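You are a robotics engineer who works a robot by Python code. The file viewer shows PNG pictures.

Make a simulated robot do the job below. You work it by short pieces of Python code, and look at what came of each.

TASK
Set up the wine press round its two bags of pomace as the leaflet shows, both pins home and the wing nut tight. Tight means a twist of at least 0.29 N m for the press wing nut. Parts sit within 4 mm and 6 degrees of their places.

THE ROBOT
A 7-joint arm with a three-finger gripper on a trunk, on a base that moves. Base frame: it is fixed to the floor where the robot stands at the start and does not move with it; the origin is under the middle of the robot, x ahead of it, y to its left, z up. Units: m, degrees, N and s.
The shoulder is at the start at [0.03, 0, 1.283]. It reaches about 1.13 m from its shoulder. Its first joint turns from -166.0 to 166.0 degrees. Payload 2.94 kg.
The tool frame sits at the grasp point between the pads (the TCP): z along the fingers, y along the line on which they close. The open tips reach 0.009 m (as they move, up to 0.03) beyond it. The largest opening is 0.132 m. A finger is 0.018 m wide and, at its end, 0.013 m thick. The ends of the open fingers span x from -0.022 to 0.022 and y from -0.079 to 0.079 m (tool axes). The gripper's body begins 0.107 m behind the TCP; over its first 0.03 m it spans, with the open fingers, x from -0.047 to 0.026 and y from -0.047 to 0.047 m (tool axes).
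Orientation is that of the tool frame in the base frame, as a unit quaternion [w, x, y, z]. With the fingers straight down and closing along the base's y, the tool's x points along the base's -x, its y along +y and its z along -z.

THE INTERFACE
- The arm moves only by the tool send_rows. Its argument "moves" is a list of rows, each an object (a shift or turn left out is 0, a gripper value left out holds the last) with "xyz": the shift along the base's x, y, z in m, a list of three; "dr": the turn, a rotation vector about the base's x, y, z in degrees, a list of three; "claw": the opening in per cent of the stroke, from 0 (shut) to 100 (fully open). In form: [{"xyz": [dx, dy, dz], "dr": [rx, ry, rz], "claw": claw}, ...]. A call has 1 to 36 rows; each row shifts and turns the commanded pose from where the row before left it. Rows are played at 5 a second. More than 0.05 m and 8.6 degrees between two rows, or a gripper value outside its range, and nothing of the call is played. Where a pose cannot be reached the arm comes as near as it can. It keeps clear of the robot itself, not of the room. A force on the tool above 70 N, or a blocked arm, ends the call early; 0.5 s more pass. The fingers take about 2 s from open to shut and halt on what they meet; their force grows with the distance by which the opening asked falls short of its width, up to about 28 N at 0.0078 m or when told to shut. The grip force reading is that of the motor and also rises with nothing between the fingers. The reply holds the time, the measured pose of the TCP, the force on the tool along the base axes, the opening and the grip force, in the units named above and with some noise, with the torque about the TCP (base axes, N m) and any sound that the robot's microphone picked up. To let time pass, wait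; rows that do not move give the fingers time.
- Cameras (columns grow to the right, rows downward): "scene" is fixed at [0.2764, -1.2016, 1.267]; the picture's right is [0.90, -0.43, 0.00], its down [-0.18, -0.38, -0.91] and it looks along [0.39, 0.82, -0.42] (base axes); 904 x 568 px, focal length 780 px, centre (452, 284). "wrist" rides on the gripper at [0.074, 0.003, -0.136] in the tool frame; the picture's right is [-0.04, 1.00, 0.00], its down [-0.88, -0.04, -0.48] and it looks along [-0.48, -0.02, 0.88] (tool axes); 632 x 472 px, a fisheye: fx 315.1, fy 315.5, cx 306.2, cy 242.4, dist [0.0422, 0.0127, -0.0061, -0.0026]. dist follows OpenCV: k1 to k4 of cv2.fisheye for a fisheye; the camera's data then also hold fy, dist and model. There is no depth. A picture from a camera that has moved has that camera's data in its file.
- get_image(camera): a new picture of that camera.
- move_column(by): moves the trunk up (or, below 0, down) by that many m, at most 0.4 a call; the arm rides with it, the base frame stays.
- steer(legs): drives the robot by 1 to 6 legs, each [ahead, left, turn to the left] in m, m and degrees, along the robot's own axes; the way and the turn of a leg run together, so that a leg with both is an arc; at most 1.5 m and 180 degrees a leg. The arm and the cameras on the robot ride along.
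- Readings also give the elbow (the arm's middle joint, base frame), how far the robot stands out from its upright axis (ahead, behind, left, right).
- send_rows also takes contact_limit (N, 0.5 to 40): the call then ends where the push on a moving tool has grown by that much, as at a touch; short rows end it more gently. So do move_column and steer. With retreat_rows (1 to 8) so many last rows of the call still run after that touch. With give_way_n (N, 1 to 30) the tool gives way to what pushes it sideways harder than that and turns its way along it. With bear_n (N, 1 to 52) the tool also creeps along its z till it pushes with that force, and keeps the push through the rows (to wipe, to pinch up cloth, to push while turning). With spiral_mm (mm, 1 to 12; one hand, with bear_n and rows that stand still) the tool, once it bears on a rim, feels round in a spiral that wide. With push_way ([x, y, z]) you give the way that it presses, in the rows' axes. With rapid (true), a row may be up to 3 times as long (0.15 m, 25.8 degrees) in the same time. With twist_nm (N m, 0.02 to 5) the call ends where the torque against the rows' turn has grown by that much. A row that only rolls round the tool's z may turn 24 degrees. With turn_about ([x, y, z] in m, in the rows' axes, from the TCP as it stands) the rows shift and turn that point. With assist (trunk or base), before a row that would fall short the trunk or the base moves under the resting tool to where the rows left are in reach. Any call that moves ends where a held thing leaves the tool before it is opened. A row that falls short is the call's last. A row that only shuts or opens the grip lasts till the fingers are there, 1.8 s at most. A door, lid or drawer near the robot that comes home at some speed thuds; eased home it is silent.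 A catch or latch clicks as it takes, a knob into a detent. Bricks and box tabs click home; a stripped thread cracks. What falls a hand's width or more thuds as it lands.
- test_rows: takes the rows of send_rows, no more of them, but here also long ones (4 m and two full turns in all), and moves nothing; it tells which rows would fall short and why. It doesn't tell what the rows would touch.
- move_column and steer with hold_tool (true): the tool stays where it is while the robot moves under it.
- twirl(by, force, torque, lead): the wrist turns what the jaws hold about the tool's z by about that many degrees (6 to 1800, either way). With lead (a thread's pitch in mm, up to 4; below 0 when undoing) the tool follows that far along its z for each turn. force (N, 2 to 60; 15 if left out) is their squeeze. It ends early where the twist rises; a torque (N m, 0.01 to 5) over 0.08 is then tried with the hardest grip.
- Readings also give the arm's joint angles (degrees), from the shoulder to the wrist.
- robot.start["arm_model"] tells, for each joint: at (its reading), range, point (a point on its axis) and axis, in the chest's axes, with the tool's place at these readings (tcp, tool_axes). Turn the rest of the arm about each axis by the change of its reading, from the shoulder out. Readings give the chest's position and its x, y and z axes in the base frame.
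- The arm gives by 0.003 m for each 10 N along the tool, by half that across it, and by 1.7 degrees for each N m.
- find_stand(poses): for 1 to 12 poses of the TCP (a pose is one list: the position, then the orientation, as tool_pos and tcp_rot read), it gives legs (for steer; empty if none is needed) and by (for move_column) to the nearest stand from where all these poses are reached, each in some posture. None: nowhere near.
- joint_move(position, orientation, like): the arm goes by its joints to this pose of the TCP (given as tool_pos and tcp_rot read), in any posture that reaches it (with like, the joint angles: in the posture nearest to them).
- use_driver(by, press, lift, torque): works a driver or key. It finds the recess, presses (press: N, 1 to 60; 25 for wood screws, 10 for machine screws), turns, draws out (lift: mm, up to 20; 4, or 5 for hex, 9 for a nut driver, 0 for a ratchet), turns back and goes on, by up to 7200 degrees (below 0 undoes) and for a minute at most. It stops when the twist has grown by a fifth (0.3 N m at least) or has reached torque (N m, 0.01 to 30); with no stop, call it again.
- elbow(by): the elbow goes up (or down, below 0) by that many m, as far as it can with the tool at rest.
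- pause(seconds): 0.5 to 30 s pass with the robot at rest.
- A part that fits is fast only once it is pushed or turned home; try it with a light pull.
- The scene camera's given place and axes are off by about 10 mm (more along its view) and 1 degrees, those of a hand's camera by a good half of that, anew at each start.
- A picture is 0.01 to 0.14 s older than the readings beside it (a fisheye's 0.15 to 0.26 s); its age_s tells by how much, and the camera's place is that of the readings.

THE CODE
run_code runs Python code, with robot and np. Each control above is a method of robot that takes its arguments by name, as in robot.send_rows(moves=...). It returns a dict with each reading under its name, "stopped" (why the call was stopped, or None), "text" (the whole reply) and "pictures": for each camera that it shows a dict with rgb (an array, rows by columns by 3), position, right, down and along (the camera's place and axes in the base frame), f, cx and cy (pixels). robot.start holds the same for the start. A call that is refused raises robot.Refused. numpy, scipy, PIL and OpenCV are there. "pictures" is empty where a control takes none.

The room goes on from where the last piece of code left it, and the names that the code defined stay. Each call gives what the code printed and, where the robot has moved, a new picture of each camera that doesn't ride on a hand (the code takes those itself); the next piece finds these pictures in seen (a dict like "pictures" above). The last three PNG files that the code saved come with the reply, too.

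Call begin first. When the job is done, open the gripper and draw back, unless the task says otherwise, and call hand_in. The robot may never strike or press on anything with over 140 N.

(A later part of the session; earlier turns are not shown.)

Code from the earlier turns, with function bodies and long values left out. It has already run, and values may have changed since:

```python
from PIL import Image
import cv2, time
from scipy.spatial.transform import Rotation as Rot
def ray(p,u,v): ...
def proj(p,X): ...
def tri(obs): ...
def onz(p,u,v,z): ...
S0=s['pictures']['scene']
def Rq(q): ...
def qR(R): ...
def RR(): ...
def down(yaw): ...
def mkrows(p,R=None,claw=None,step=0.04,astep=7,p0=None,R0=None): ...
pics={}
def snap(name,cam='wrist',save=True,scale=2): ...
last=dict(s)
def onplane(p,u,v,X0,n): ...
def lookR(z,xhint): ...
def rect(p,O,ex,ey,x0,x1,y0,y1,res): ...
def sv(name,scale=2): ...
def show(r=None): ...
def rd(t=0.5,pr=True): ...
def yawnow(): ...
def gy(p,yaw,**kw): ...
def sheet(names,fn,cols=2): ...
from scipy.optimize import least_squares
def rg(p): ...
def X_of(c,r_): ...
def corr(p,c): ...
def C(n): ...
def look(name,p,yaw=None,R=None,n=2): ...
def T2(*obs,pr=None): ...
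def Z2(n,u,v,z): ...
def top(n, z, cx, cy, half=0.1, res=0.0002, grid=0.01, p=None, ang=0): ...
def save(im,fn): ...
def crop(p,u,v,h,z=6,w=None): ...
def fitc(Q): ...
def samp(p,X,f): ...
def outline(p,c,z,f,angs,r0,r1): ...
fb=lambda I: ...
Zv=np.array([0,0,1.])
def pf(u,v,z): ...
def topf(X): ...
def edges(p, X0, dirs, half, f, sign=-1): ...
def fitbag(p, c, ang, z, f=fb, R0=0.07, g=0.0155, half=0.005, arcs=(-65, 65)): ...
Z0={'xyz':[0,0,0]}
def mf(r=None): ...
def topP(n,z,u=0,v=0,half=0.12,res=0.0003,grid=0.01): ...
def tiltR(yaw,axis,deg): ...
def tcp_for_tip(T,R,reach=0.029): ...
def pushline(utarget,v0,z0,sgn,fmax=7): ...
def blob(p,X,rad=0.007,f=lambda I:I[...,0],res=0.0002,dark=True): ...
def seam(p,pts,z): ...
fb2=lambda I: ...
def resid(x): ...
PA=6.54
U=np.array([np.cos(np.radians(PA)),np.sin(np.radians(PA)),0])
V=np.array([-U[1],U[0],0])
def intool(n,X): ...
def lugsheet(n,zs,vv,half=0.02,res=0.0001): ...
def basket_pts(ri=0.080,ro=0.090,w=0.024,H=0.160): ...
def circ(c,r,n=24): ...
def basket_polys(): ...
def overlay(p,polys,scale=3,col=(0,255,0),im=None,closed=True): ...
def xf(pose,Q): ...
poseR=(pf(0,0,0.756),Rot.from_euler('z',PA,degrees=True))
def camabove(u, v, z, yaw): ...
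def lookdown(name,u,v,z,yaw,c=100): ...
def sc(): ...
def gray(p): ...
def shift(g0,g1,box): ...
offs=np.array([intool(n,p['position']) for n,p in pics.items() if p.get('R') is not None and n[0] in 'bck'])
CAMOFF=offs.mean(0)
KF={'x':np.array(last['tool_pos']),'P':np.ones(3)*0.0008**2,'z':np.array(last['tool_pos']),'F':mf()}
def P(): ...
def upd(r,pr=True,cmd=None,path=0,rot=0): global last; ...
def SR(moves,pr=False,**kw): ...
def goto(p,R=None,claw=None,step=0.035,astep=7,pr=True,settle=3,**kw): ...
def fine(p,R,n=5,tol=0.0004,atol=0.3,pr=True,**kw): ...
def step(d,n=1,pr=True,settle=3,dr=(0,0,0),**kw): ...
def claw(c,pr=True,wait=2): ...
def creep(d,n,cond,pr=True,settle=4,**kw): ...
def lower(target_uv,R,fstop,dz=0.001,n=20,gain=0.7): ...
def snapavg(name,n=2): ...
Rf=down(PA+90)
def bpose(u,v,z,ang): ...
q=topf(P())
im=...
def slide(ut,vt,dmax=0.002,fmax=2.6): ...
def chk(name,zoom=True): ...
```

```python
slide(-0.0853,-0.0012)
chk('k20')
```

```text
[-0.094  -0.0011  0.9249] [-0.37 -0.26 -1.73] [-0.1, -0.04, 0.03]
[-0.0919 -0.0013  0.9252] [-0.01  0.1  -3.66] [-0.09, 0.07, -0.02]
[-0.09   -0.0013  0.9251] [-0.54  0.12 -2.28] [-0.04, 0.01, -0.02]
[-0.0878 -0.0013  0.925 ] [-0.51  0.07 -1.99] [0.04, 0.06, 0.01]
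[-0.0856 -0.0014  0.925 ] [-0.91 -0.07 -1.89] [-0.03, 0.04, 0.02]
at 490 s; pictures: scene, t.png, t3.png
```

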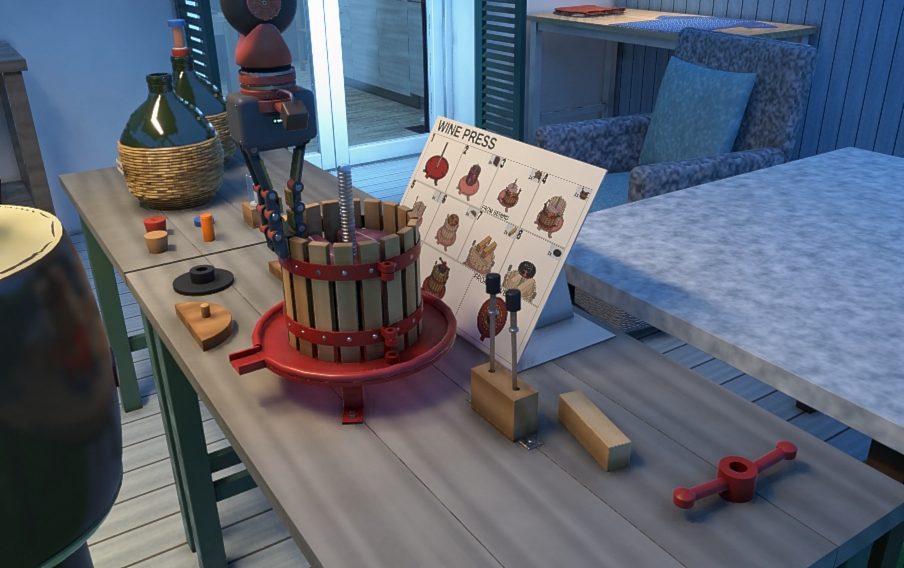

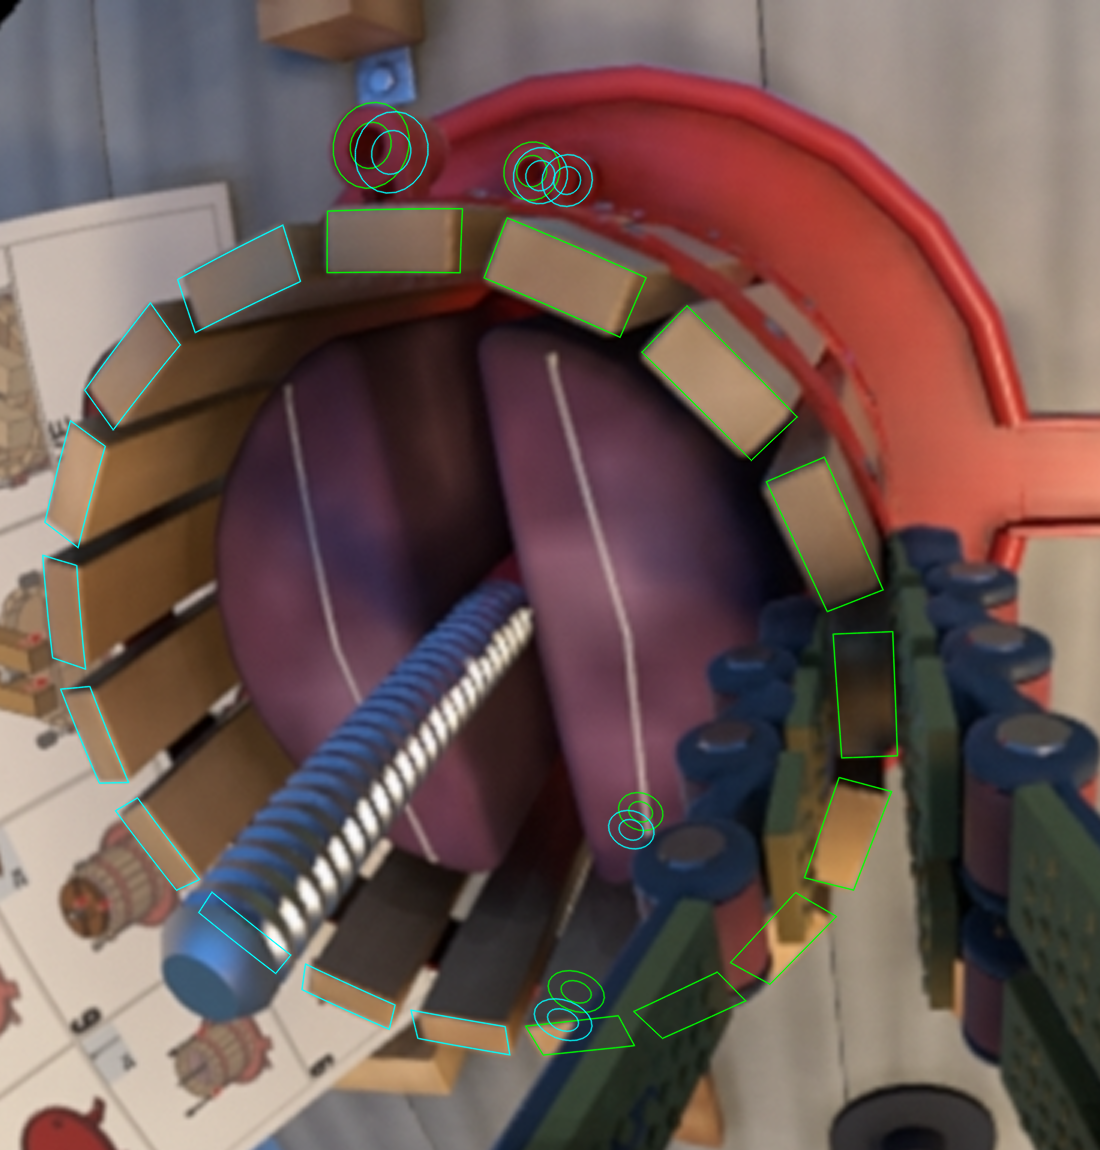

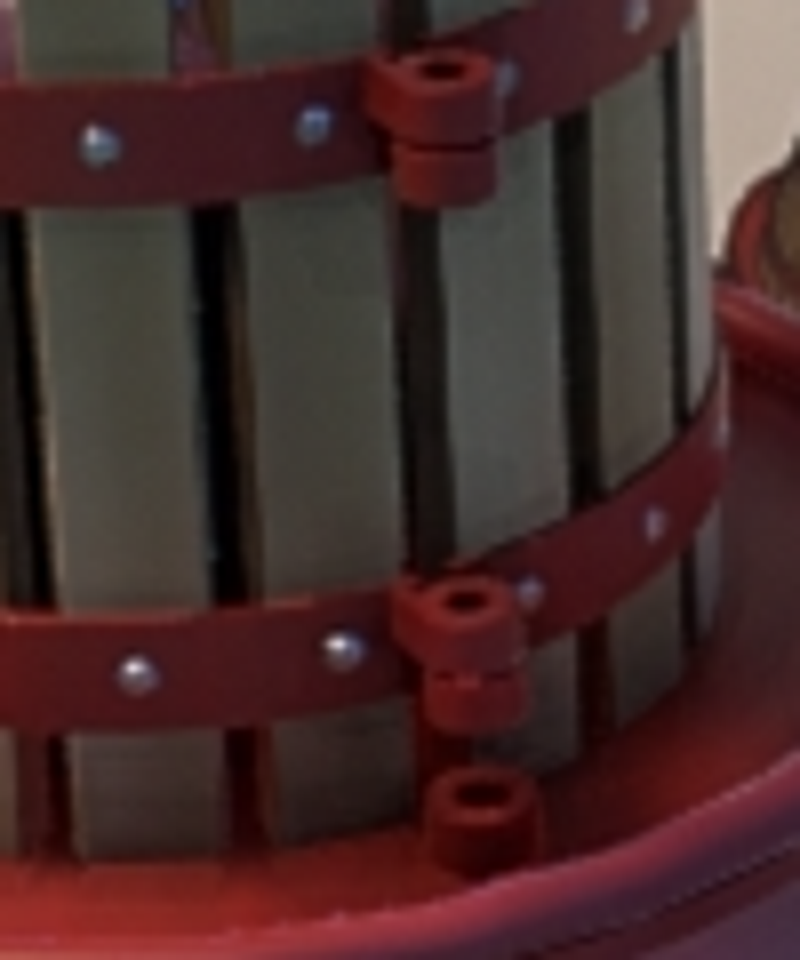

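```python
step(U*0.0013);chk('k21')
claw(22,wait=3)
save(np.hstack([np.array(Image.open('t3.png'))[:,200:650],crop(sc(),382,315,60,8,50)[:,200:650]]),'t3.png')
step([0,0,0.06],3,pr=False)
goto(pf(-0.08,0,1.04),Rf,pr=False)
lookdown('k22',0,-0.104,1.03,PA+90,c=60)
lookdown('k23',0,0.104,1.03,PA-90,c=60)
save(np.vstack([lugsheet('k23',[0.891,0.801,0.7655],0.104),lugsheet('k22',[0.891,0.801,0.7655],-0.104)]),'t.png');sv('k23')
```

```text
t 490.8 pos [0.4944, -0.2857, 0.9249] z [ 0.006  0.    -1.   ] yaw 96.5 F [-0.9, 0.0, -1.1] M [-0.05, 0.03, 0.0] w 0.0109 gf 27.7 j7 -101.6 stop None
    ['mean force: [-1.1, -0.14, -1.54]']
   press frame [-0.0842 -0.0012  0.925 ]
t 492.4 pos [0.4949, -0.286, 0.9244] z [-0.001 -0.001 -1.   ] yaw 96.3 F [-0.5, -0.1, 0.0] M [0.01, 0.0, -0.03] w 0.0289 gf 0.0 j7 -101.9 stop None
    ['mean force: [-0.11, -0.41, -0.1]']
k22 cam [-0.0003 -0.1009  1.168 ]
k23 cam [0.0005 0.101  1.1667]
at 507 s; pictures: scene, t3.png, t.png, k23.png
```

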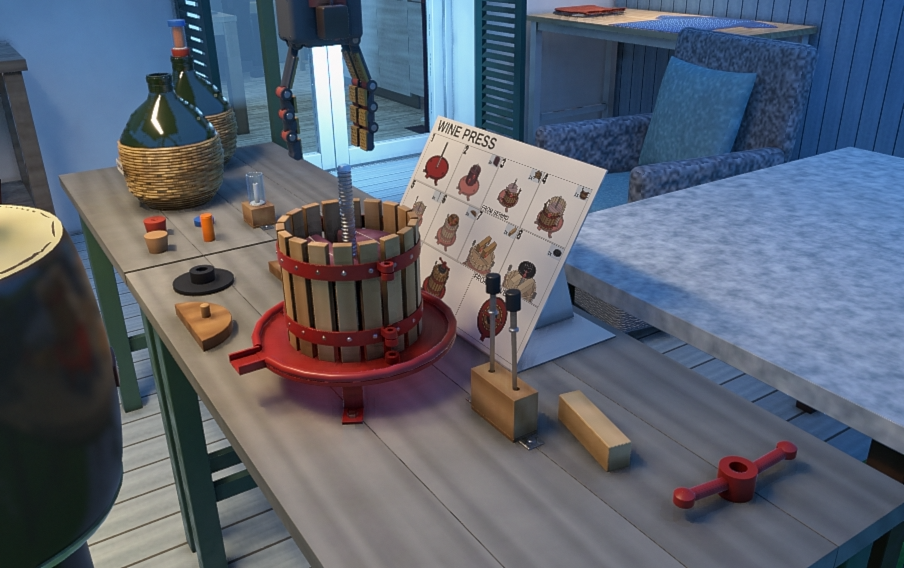

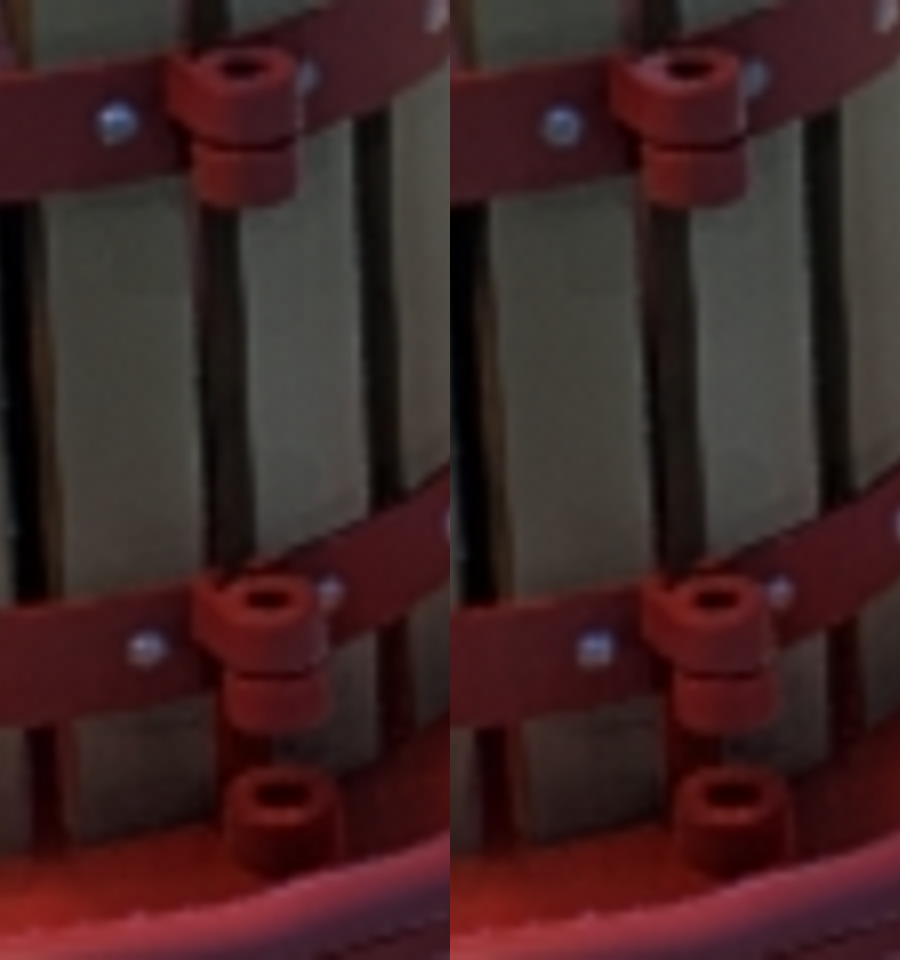

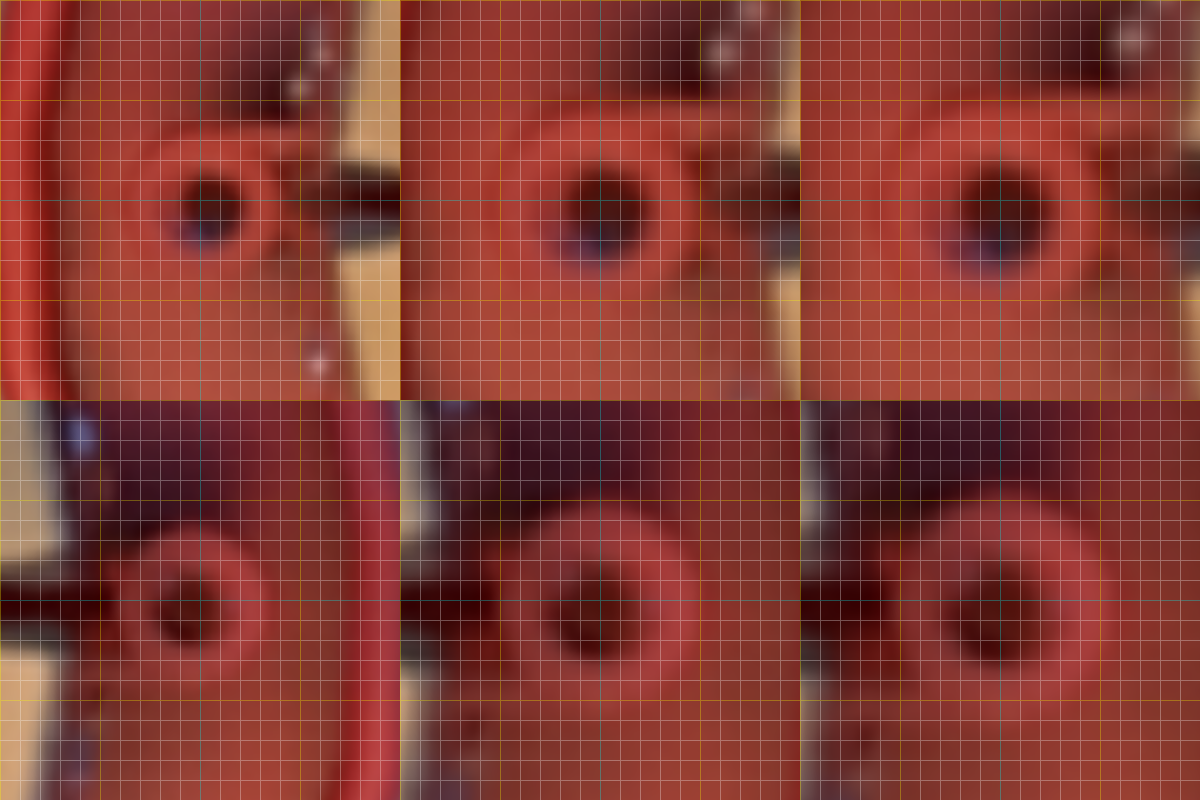

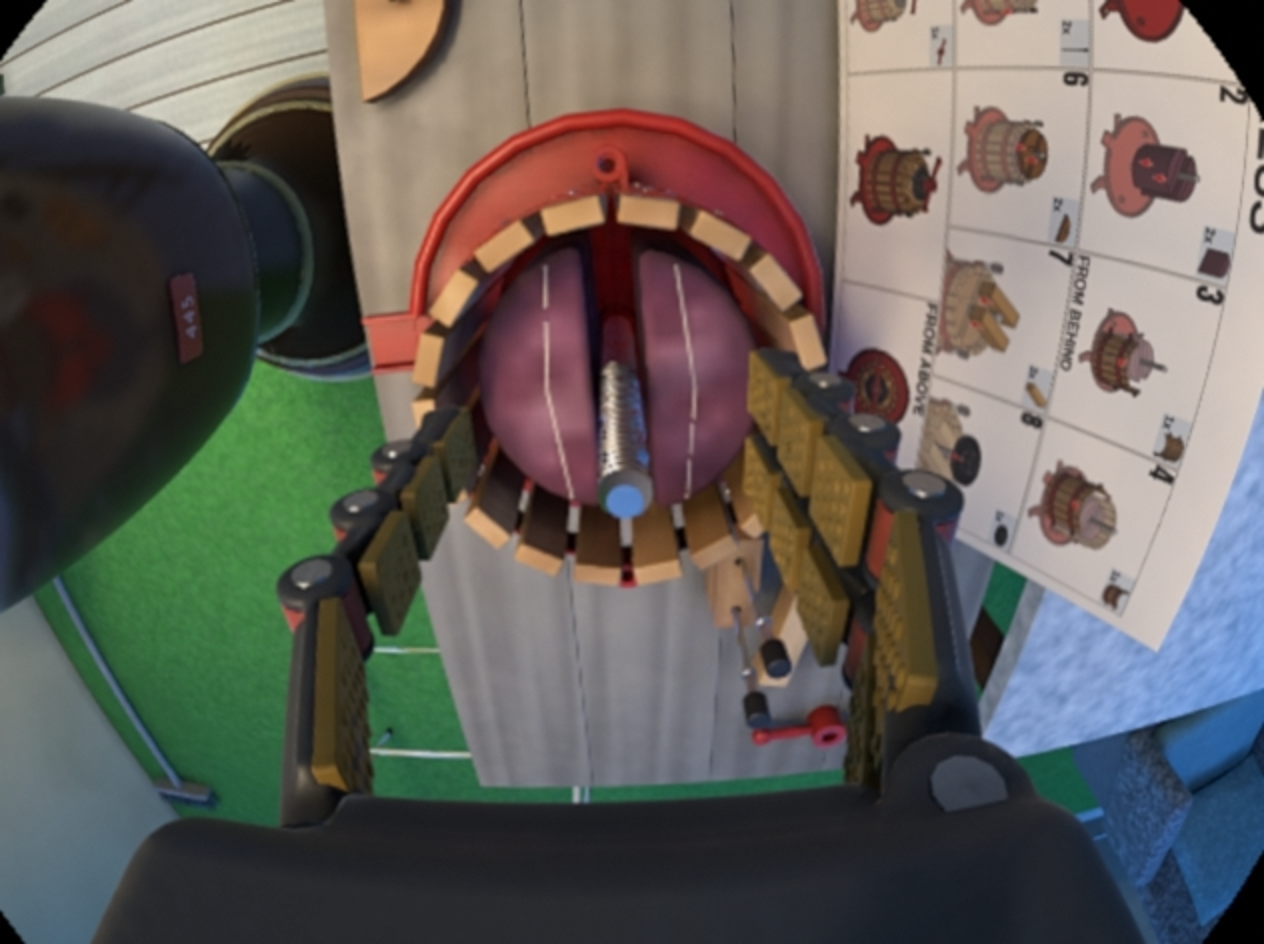

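```python
goto(pf(0.03,-0.1,1.06),down(6),claw=45,pr=False)
goto([0.70,-0.47,0.96],down(6),pr=False)
fine([0.69,-0.48,0.935],down(6),n=2,pr=False);rd(0.7,False);snapavg('p1');sv('p1')
goto([0.69,-0.46,0.94],down(96.5),pr=False)
fine([0.69,-0.455,0.935],down(96.5),n=2);rd(0.7,False);snapavg('p2');sv('p2')
```

```text
t 520.7 pos [0.6893, -0.4543, 0.9353] z [ 0.003 -0.003 -1.   ] yaw 96.5 F [0.5, 0.2, -1.1] M [0.02, 0.0, 0.01] w 0.0596 gf 0.0 j7 -115.3 stop None
    ['mean force: [-0.04, -0.44, -0.31]']
   est err mm [-0.2  0.2  0.1] sd [0.5 0.5 0.5] press frame [ 0.0909 -0.1903  0.9351]
at 521 s; pictures: scene, p1.png, p2.png
```

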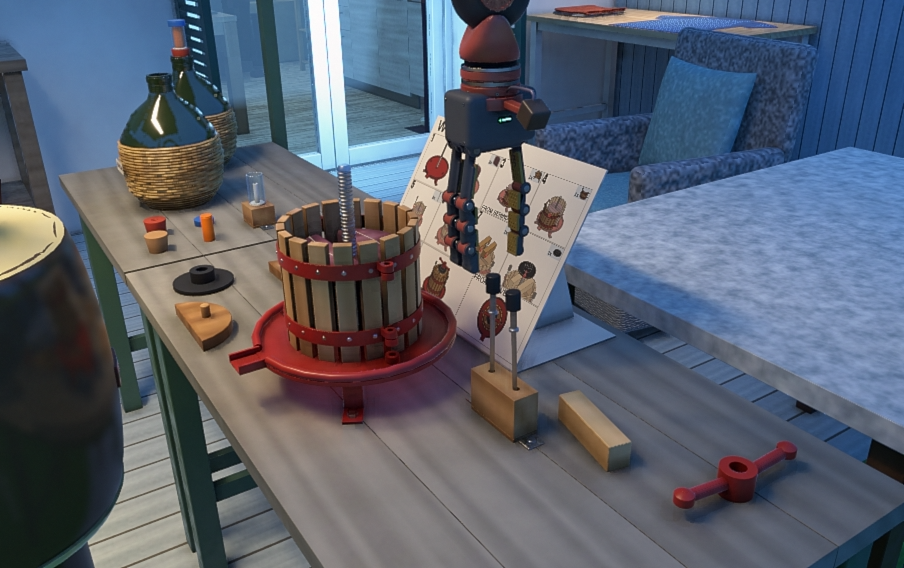

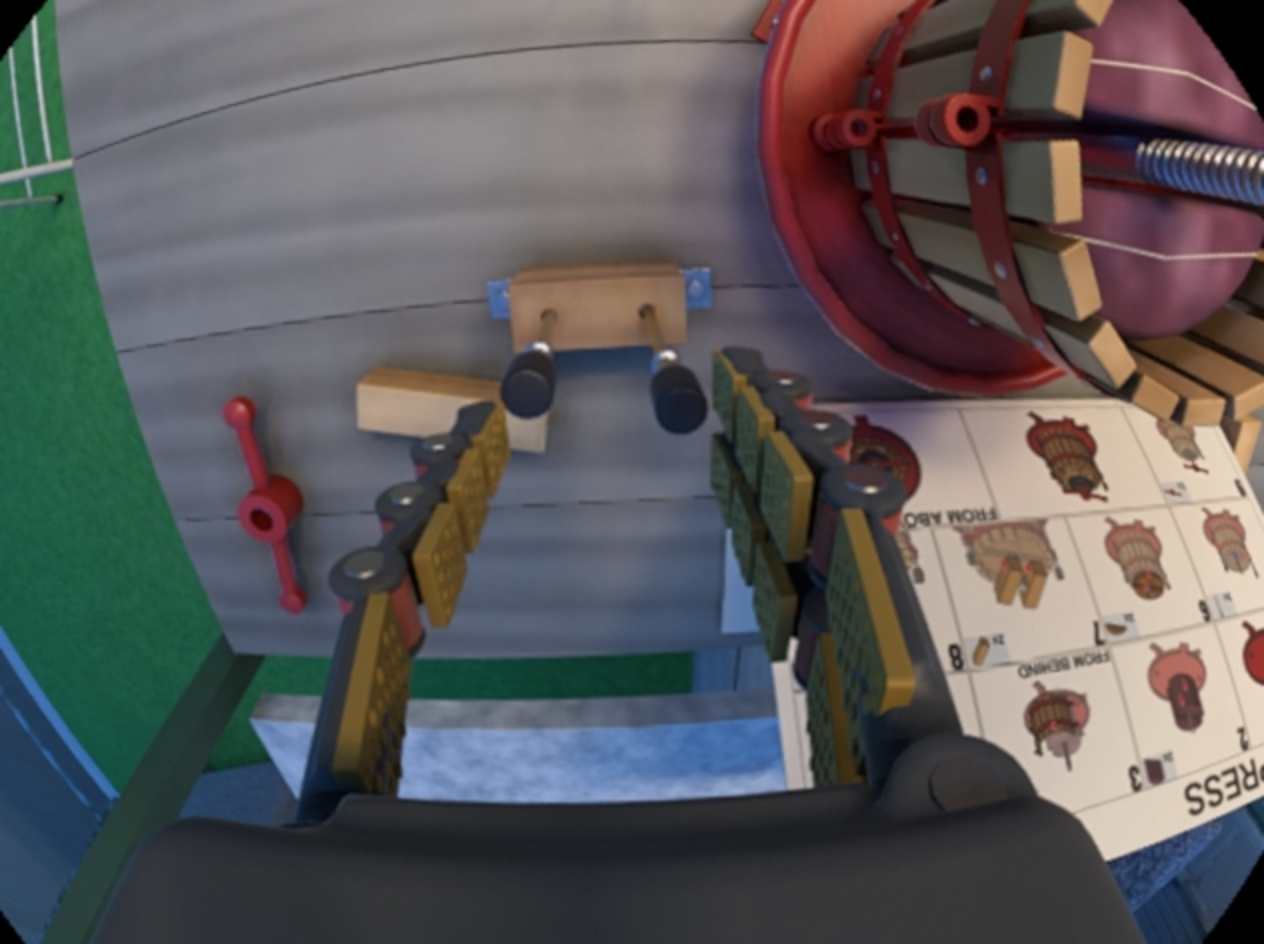

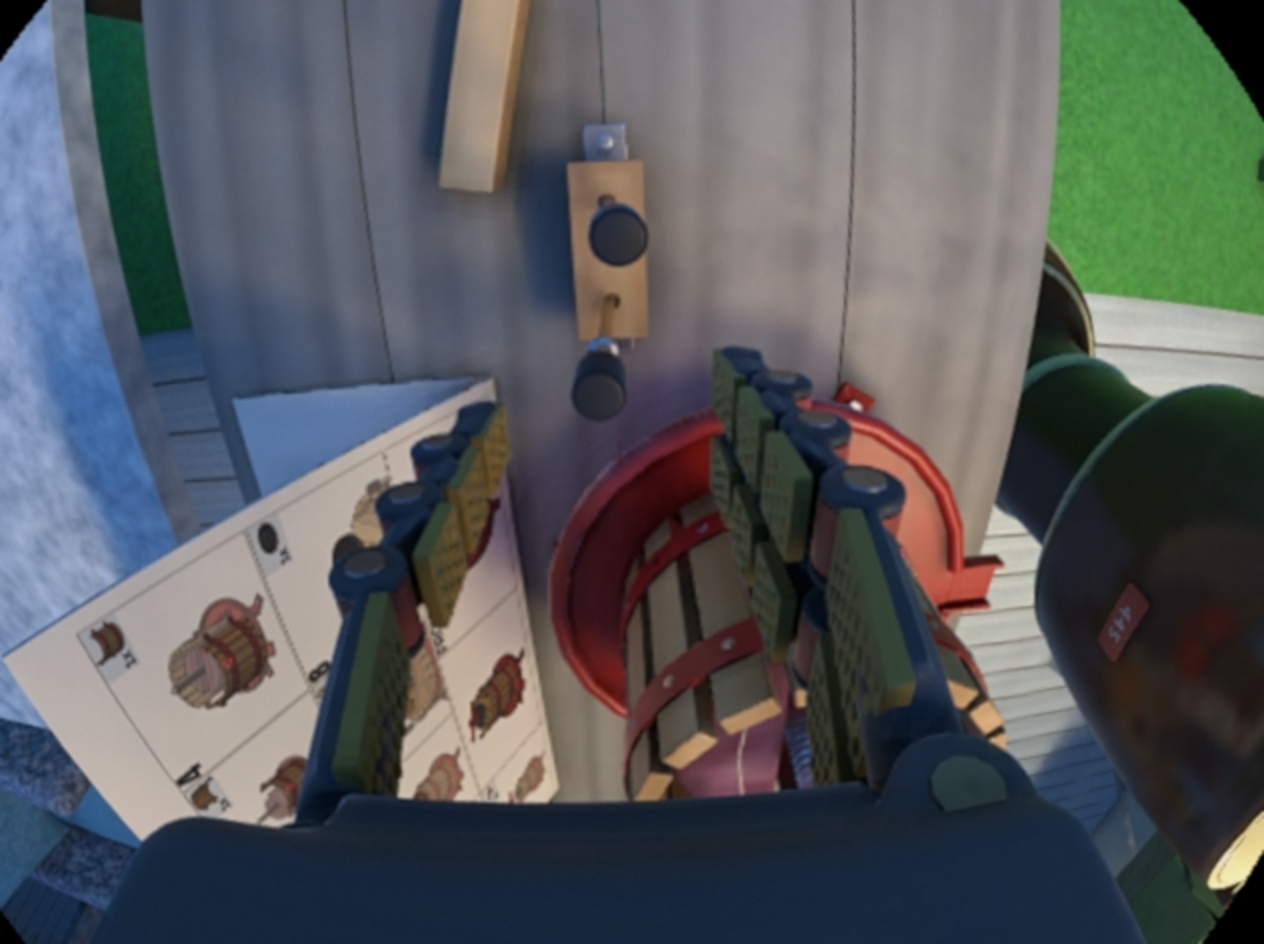

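```python
p1t=T2(('p1',680,410),('p2',599,397),('k7',1005,737),('k9',969,692),('k4',295,154),('k5',243,178),pr='pin1 top')
p2t=T2(('p1',527,393),('p2',618,237),('k7',1074,632),('k9',1033,584),('k6',1002,401),('k4',307,261),('k5',340,248),pr='pin2 top')
p1h=T2(('p1',646,312),('p2',611,301),('k7',890,534),('k9',872,510),('k4',378,162),('k5',361,178),pr='pin1 hole')
p2h=T2(('p1',549,316),('p2',607,201),('k7',908,441),('k9',887,420),('k6',877,314),('k4',396,237),('k5',434,215),pr='pin2 hole')
p1c=T2(('p1',666,359),('p2',603,346),('k7',952,650),('k9',928,611),pr='pin1 collar')
p2c=T2(('p1',540,350),('k7',1001,544),('k9',967,507),('k6',946,359),pr='pin2 collar')
for t_,h_ in ((p1t,p1h),(p2t,p2h)): d=(t_-h_)/np.linalg.norm(t_-h_);print(d,np.degrees(np.arccos(d[2])))
# scene points, read from earlier zooms (crop origin + px/zoom)
def cz(x0,y0,z,u,v): return (x0+(u+0.5)/z-0.5,y0+(v+0.5)/z-0.5)
SP=[(pf(0,-0.104,0.7655),cz(332,255,8,484,794)),(pf(0,-0.104,0.8805),cz(332,255,8,444,133)),(pf(0,-0.104,0.7905),cz(332,255,8,474,658)),
(p1t,cz(420,250,4,292,100)),(p2t,cz(420,250,4,372,165)),(p1h,cz(420,250,4,287,485)),(p2h,cz(420,250,4,385,555)),([0.8476,-0.7164,0.7275],cz(420,250,4,1272,868)),([0.6283,-0.7739,0.830],cz(420,250,4,763,931)),
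([0.7557,-0.5107,0.730],cz(420,250,4,557,578)),([0.7442,-0.6276,0.730],cz(420,250,4,752,790)),([0.7738,-0.6298,0.730],cz(420,250,4,843,769)),(pf(0,0.104,0.7655),(323.5,295.5)),([0.438,0.1228,0.7236],(202,269)),([0.4127,-0.0517,0.7319],(204.5,305)),([0.5921,0.0511,0.73],(299,261)),(pf(0,0,0.9895),(344,166.5))]
so=least_squares(lambda c:np.r_[np.concatenate([proj(corr(S0,c),X)-uv for X,uv in SP])/0.7,c/np.array([.015]*3+[.02]*3)],np.zeros(6),loss='soft_l1',x_scale=0.001)
SCAL=so.x;print(SCAL,np.round(so.fun[:-6].reshape(-1,2)*0.7,1).tolist())
def SCc(p=None): return corr(p or S0,SCAL)
```

```text
pin1 top [ 0.6928 -0.4552  0.8828] [1.  0.8 1.7 0.1 1.6 1.2]
pin2 top [ 0.6903 -0.5058  0.8832] [0.8 0.7 1.  0.7 0.9 1.9 0.9]
pin1 hole [ 0.6896 -0.4597  0.7576] [1.2 0.9 1.  0.4 1.  1.1]
pin2 hole [ 0.695  -0.5094  0.7565] [1.  0.8 1.4 0.7 0.4 0.7 0.8]
pin1 collar [ 0.6916 -0.457   0.8364] [2.  2.1 1.6 0.5]
pin2 collar [ 0.6901 -0.5064  0.8342] [0.7 1.9 0.4 1.4]
[0.0251 0.0358 0.999 ] 2.5062605842470553
[-0.0369  0.028   0.9989] 2.6536114546069594
[-0.0036  0.0024  0.0135  0.0054  0.0068  0.0189] [[-0.1, 0.0], [0.5, -0.2], [0.2, -0.3], [0.1, 0.6], [0.1, 0.5], [0.1, -1.9], [-0.2, -0.6], [-0.5, 0.3], [-0.1, 0.1], [-0.8, 0.0], [0.5, 0.5], [0.4, -0.6], [-0.2, 0.4], [-0.3, -0.9], [0.5, 1.0], [0.3, 1.3], [-0.7, -2.5]]
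at 521 s; pictures: none, as the robot has not moved
```

```python
def alignR(axis,yaw):
    axis=np.array(axis)/np.linalg.norm(axis);c=np.cross([0,0,1],axis)
    return Rot.from_rotvec(c/max(np.linalg.norm(c),1e-9)*np.arccos(axis[2]))*down(yaw)
def pickpin(t_,h_,yaw,nm):
    ax=(t_-h_)/np.linalg.norm(t_-h_);Rg=alignR(ax,yaw);g=t_+0.009*ax
    goto(g+ax*0.035,Rg,claw=28,pr=False);fine(g+ax*0.033,Rg,n=3,pr=False)
    goto(g,Rg,contact_limit=4,pr=False);fine(g,Rg)
    snapavg(nm+'a',1)
    claw(0,wait=4);snapavg(nm+'b',1)
    up=np.r_[h_[:2],P()[2]+0.004]
    goto(up,down(yaw),step=0.003,astep=1)
    goto(up+[0,0,0.085],down(yaw),contact_limit=6)
    rd(0.7);snapavg(nm+'c',2)
    save(np.hstack([crop(pics[nm+k],306,190,130,3,70) for k in 'abc']),'t.png')
    q=sc();pics[nm+'s']=q;uv=proj(SCc(),P()-[0,0,0.09]);save(crop(q,uv[0],uv[1],110,5,60),'t3.png');print('crop origin',int(uv[0]-60),int(uv[1]-110))
pickpin(p1t,p1h,96.5,'q1')
```

```text
t 527.2 pos [0.6926, -0.4557, 0.8921] z [-0.022 -0.04  -0.999] yaw 96.5 F [0.2, 0.0, -0.7] M [0.01, 0.0, -0.01] w 0.0364 gf 0.1 j7 -111.5 stop None
    ['mean force: [-0.25, -0.16, 0.26]']
   est err mm [-0.1 -0.2  0.1] sd [0.4 0.4 0.4] press frame [ 0.094  -0.1909  0.8918]
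t 529.2 pos [0.6931, -0.4555, 0.8918] z [-0.028 -0.037 -0.999] yaw 96.5 F [0.2, 0.5, -0.3] M [0.04, -0.03, 0.0] w 0.0167 gf 27.8 j7 -111.6 stop None
    ['mean force: [-0.11, 0.15, -0.19]']
t 530.5 pos [0.6898, -0.4584, 0.8965] z [ 0.01  -0.004 -1.   ] yaw 96.6 F [0.8, -0.5, -0.6] M [-0.07, 0.04, 0.01] w 0.0167 gf 28.5 j7 -115.8 stop None
    ['mean force: [-0.1, 0.08, -0.43]']
t 534.6 pos [0.6879, -0.4592, 0.9831] z [-0.003  0.003 -1.   ] yaw 96.6 F [-0.1, 0.1, 0.3] M [0.03, -0.01, 0.0] w 0.0167 gf 27.8 j7 -115.9 stop None
    ['mean force: [-0.43, 0.18, -0.36]']
t 535.4 pos [0.6879, -0.4591, 0.9831] z [-0.003  0.003 -1.   ] yaw 96.6 F [-0.5, 0.1, -0.7] M [0.0, 0.02, 0.01] w 0.0167 gf 27.2 j7 -115.9 stop None
    ['mean force: [-0.21, -0.06, -0.31]']
crop origin 431 160
at 535 s; pictures: scene, t.png, t3.png
```

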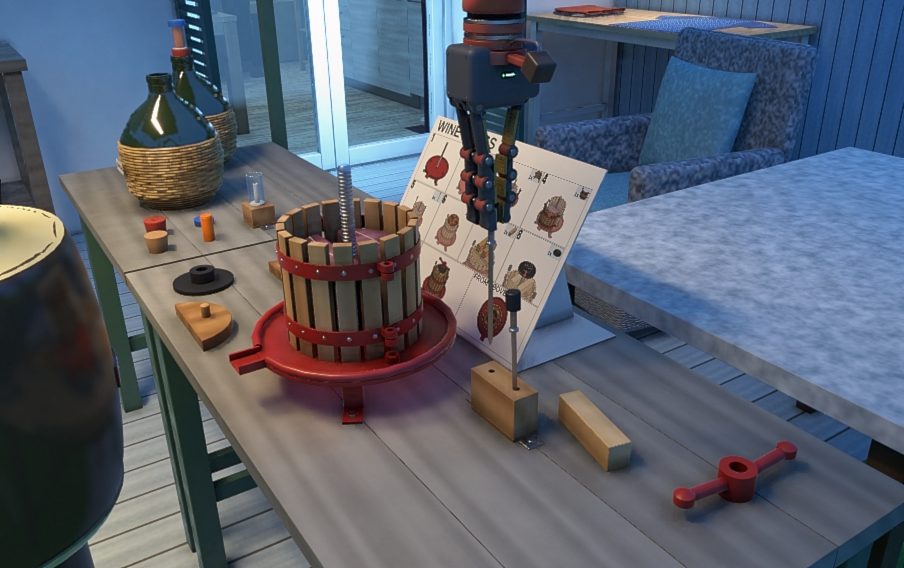

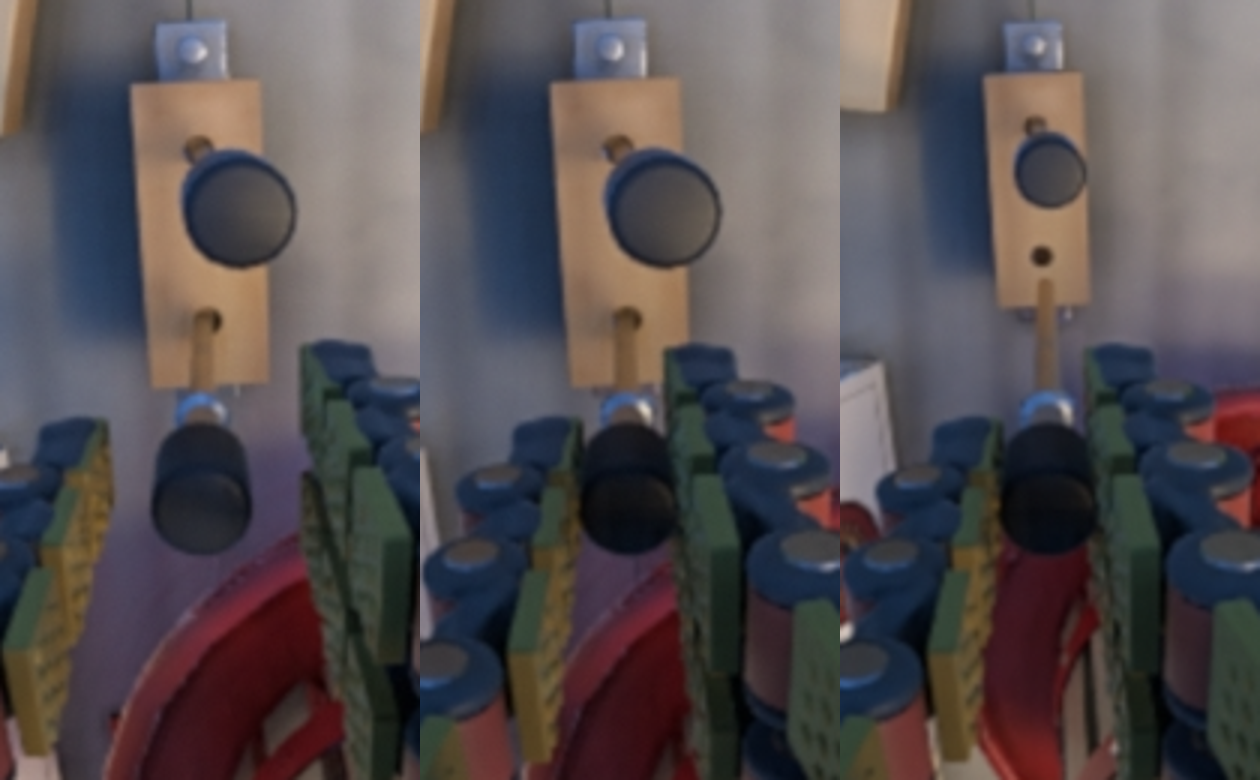

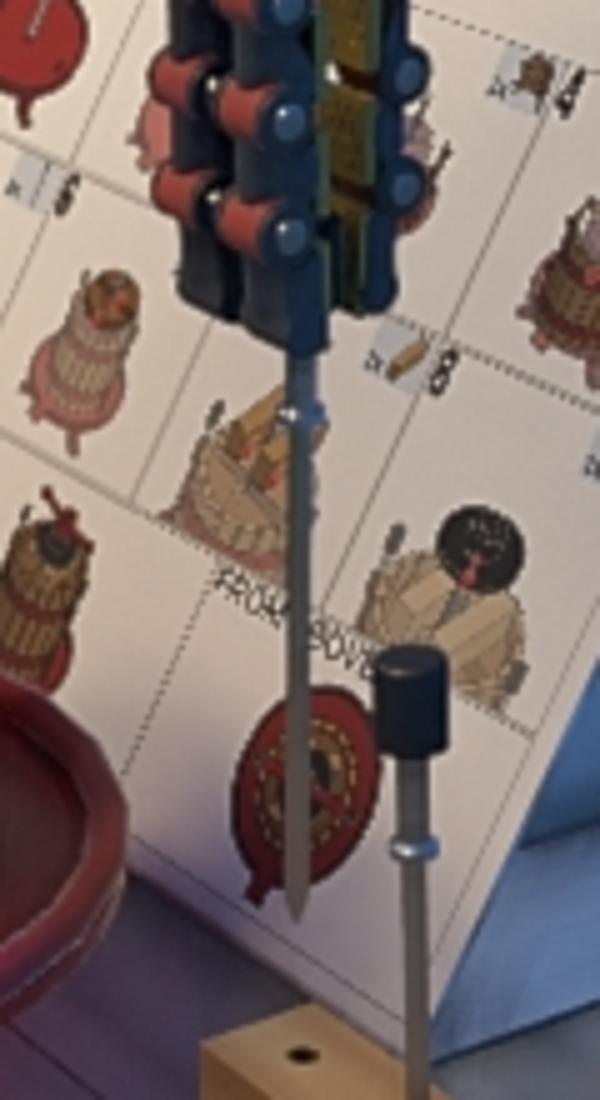

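```python
X,e_=tri([(SCc(),*cz(431,160,5,296.5,924)),(C('q1c'),*cz(236,60,3,205,277))]);tip1=intool('q1c',X);print(X,e_,tip1)
X,e_=tri([(SCc(),*cz(431,160,5,301,414)),(C('q1c'),*cz(236,60,3,207,412))]);col1=intool('q1c',X);print(X,e_,col1)
HR=pf(-0.0007,-0.1033,0.891);HL=pf(-0.0005,0.1037,0.891)
Rr=down(PA+90)
goto(P()*[1,1,0]+[0,0,1.13],down(96.5),pr=False)
tcp=HR+[0,0,0.02]-Rr.apply(tip1)
goto(tcp+[0,0,0.015],Rr,step=0.02,pr=False);fine(tcp-[0,0,0.013],Rr,atol=0.2);rd(0.7,False)
def pinview(nm,H,tip):
    snapavg(nm,2);p=C(nm);im=overlay(p,[circ(H,0.0043),circ(H,0.008),circ(P()+RR().apply(tip),0.0006)],8)
    a=im[100*8:200*8,256*8:356*8];raw=crop(p,306,150,50,8)
    q=sc();uv=proj(SCc(),H);b=crop(q,uv[0],uv[1]-10,40,10,25)
    save(np.hstack([raw[:,150:650],a[:,150:650],b]),'t.png');print('tip est',topf(P()+RR().apply(tip)))
pinview('q1d',HR,tip1)
```

```text
[ 0.6881 -0.4592  0.7926] [0.0006 0.0006] [0.0002 0.0002 0.1893]
[ 0.688  -0.4594  0.9268] [0.0004 0.0004] [-0.      0.0007  0.0551]
t 541.5 pos [0.5889, -0.3788, 1.0865] z [ 0.003  0.    -1.   ] yaw 96.6 F [-0.4, 0.2, -0.9] M [-0.01, 0.01, 0.01] w 0.0167 gf 27.8 j7 -110.8 stop None
    ['mean force: [-0.01, 0.08, -0.69]']
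   est err mm [-0.1 -0.1 -0.2] sd [0.5 0.5 0.5] press frame [-0.0006 -0.1032  1.087 ]
tip est [-0.0002 -0.1034  0.8978]
at 542 s; pictures: scene, t.png
```

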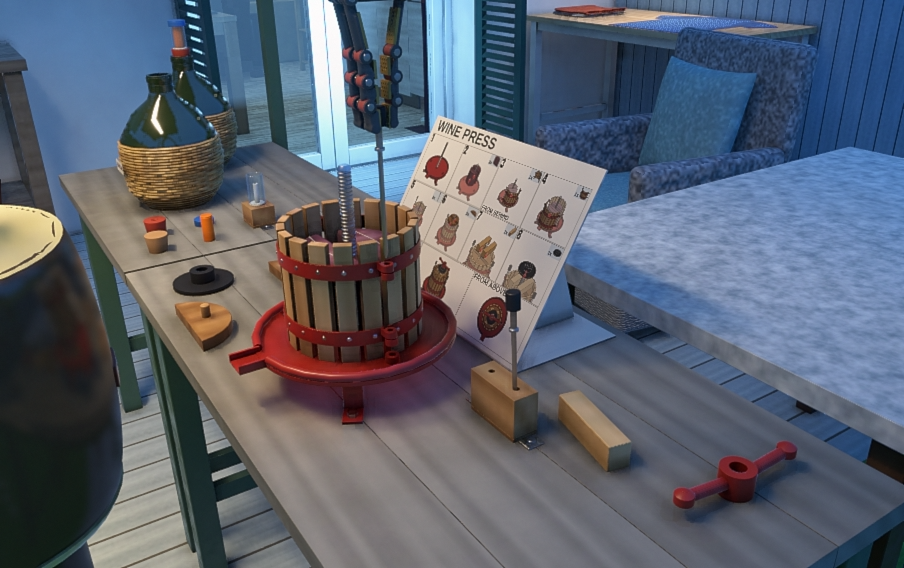

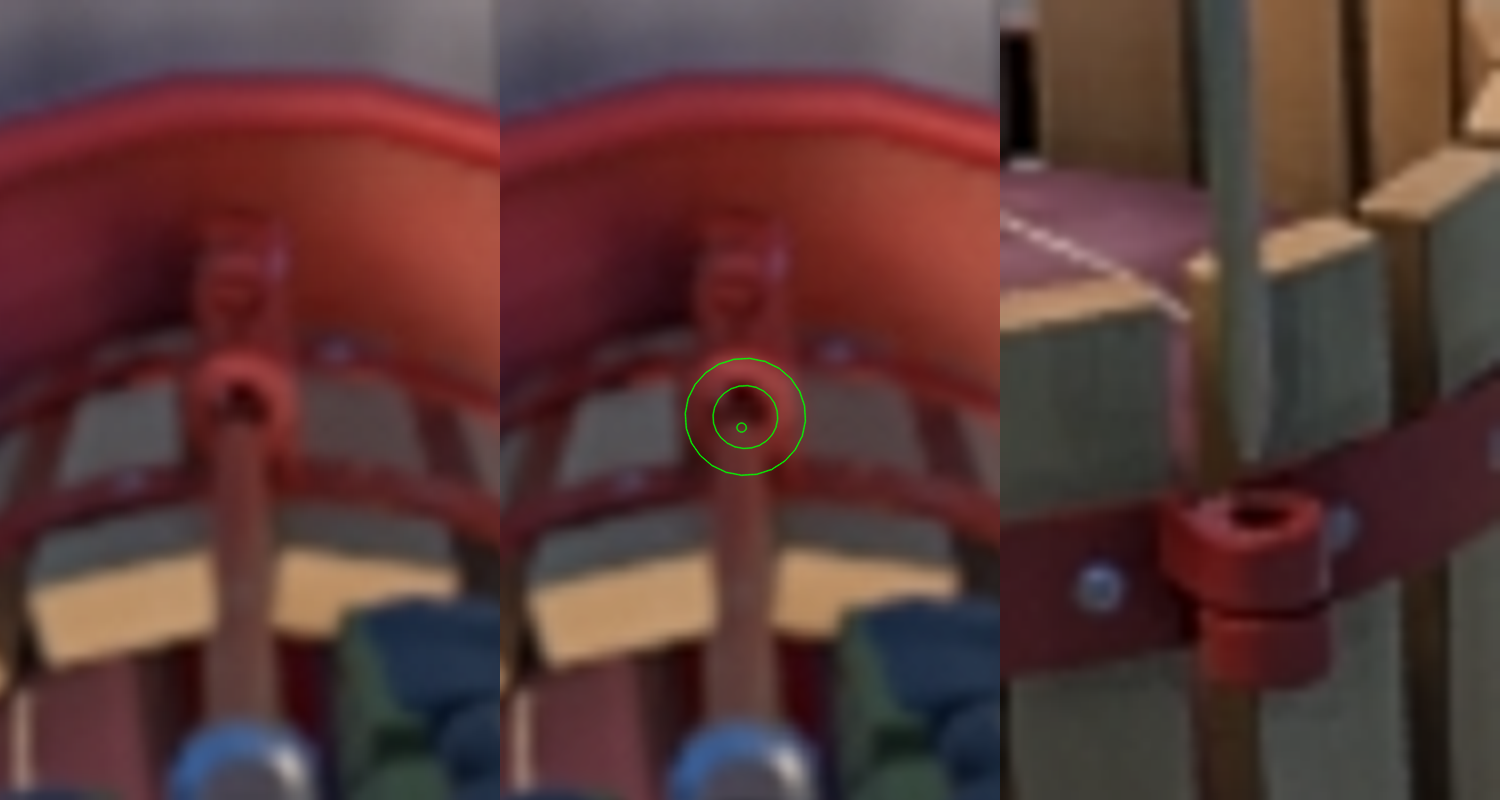

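```python
def insert(H,tip,R,ztcps,fl=4):
    for z in ztcps:
        t_=H-R.apply(tip);t_[2]=z
        r=goto(t_,R,step=0.006,contact_limit=fl,pr=False,settle=4)
        print(topf(P()),mf(),r['moment'],RR().as_matrix()[:,2])
        if r['stopped']: break
insert(HR,tip1,Rr,[1.072,1.05,1.0,0.98,0.962,0.953])
save(crop(sc(),382,290,85,6,50),'t3.png')
```

```text
[-0.0003 -0.1034  1.0721] [ 0.07  0.04 -0.37] [0.02, -0.01, 0.05] [ 0.0028  0.0002 -1.    ]
[-0.0005 -0.1036  1.0498] [ 0.24 -0.14 -0.5 ] [-0.02, -0.06, -0.02] [ 0. -0. -1.]
[ 0.     -0.1034  1.0002] [ 0.03 -0.48 -0.32] [-0.07, 0.0, 0.0] [-0.0027 -0.003  -1.    ]
[-0.0005 -0.1032  0.9798] [ 1.18 -2.   -0.43] [-0.16, -0.1, 0.0] [ 0.0017 -0.0042 -1.    ]
[-0.0006 -0.1033  0.962 ] [ 0.81 -1.39 -1.04] [-0.15, -0.05, 0.0] [-0.0002  0.0028 -1.    ]
[-0.0002 -0.1029  0.9533] [ 0.28 -2.   -0.47] [-0.13, 0.03, 0.01] [-0.0045  0.004  -1.    ]
at 554 s; pictures: scene, t3.png
```

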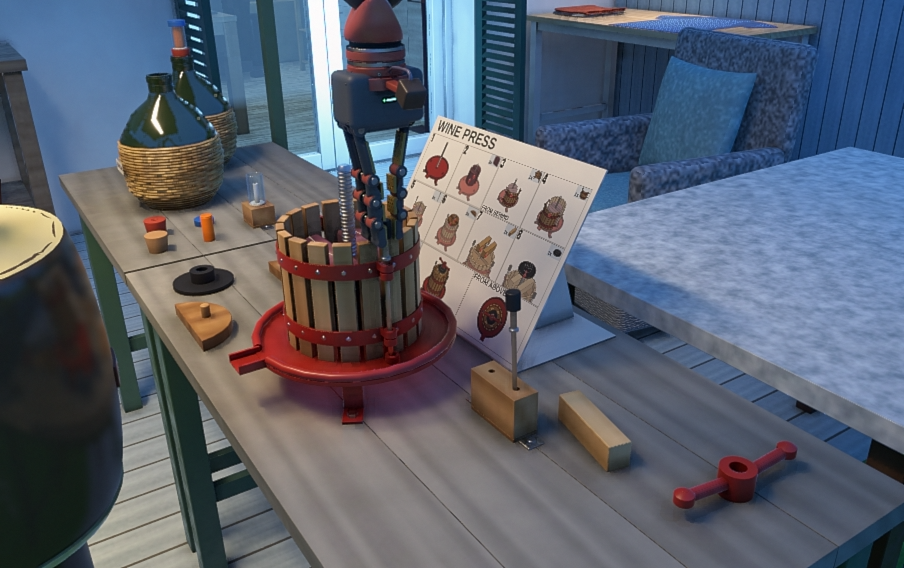

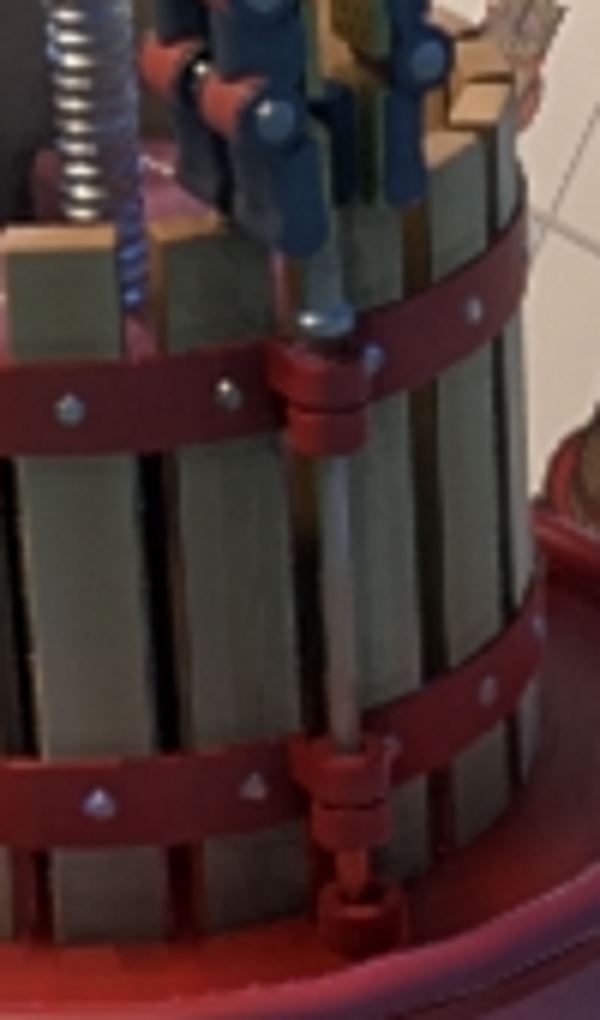

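```python
step(-V*0.0007)
creep([0,0,-0.001],10,lambda f:f[2]>2.5)
a=crop(sc(),382,290,85,6,40)
claw(26,wait=3)
step([0,0,0.07],4)
save(np.hstack([a,crop(sc(),382,290,85,6,40)]),'t3.png')
```

```text
t 554.4 pos [0.5896, -0.3781, 0.953] z [-0.003  0.005 -1.   ] yaw 96.6 F [0.2, 0.9, -0.8] M [-0.04, -0.02, -0.01] w 0.0167 gf 28.0 j7 -111.6 stop None
    ['mean force: [0.02, -0.46, -0.46]']
   press frame [-0.0001 -0.1033  0.9533]
[-0.0003 -0.1034  0.9525] F [ 0.03  0.06 -0.55] M [-0.01, 0.03, 0.04] 
[-0.0004 -0.1033  0.9515] F [-0.04 -0.46 -0.28] M [-0.04, 0.02, 0.0] 
[-0.0004 -0.1034  0.9504] F [ 0.07 -0.11 -0.82] M [0.0, 0.02, -0.02] 
[-0.0003 -0.1034  0.9494] F [ 0.26  0.08 -0.57] M [0.02, 0.01, -0.01] 
[-0.0003 -0.1034  0.9485] F [ 0.56 -1.6   2.18] M [-0.06, 0.02, 0.01] 
[-0.0003 -0.1034  0.9475] F [ 0.8  -1.74  2.16] M [-0.04, -0.01, 0.05] 
[-0.0003 -0.1034  0.9465] F [ 1.44 -0.1   5.67] M [-0.04, 0.04, 0.0] 
t 563.9 pos [0.5895, -0.379, 0.9492] z [-0.002  0.007 -1.   ] yaw 96.6 F [1.2, 0.0, 2.6] M [0.04, 0.01, 0.0] w 0.0342 gf 0.0 j7 -111.8 stop None
    ['mean force: [0.59, 0.04, 1.21]']
t 565.4 pos [0.5891, -0.3787, 1.0144] z [-0.002  0.007 -1.   ] yaw 96.6 F [-0.7, 1.3, 0.5] M [0.03, -0.01, -0.01] w 0.0342 gf 0.1 j7 -111.5 stop None
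    ['mean force: [-0.38, 0.31, 0.69]']
   press frame [-0.0003 -0.1033  1.0163]
at 565 s; pictures: scene, t3.png
```

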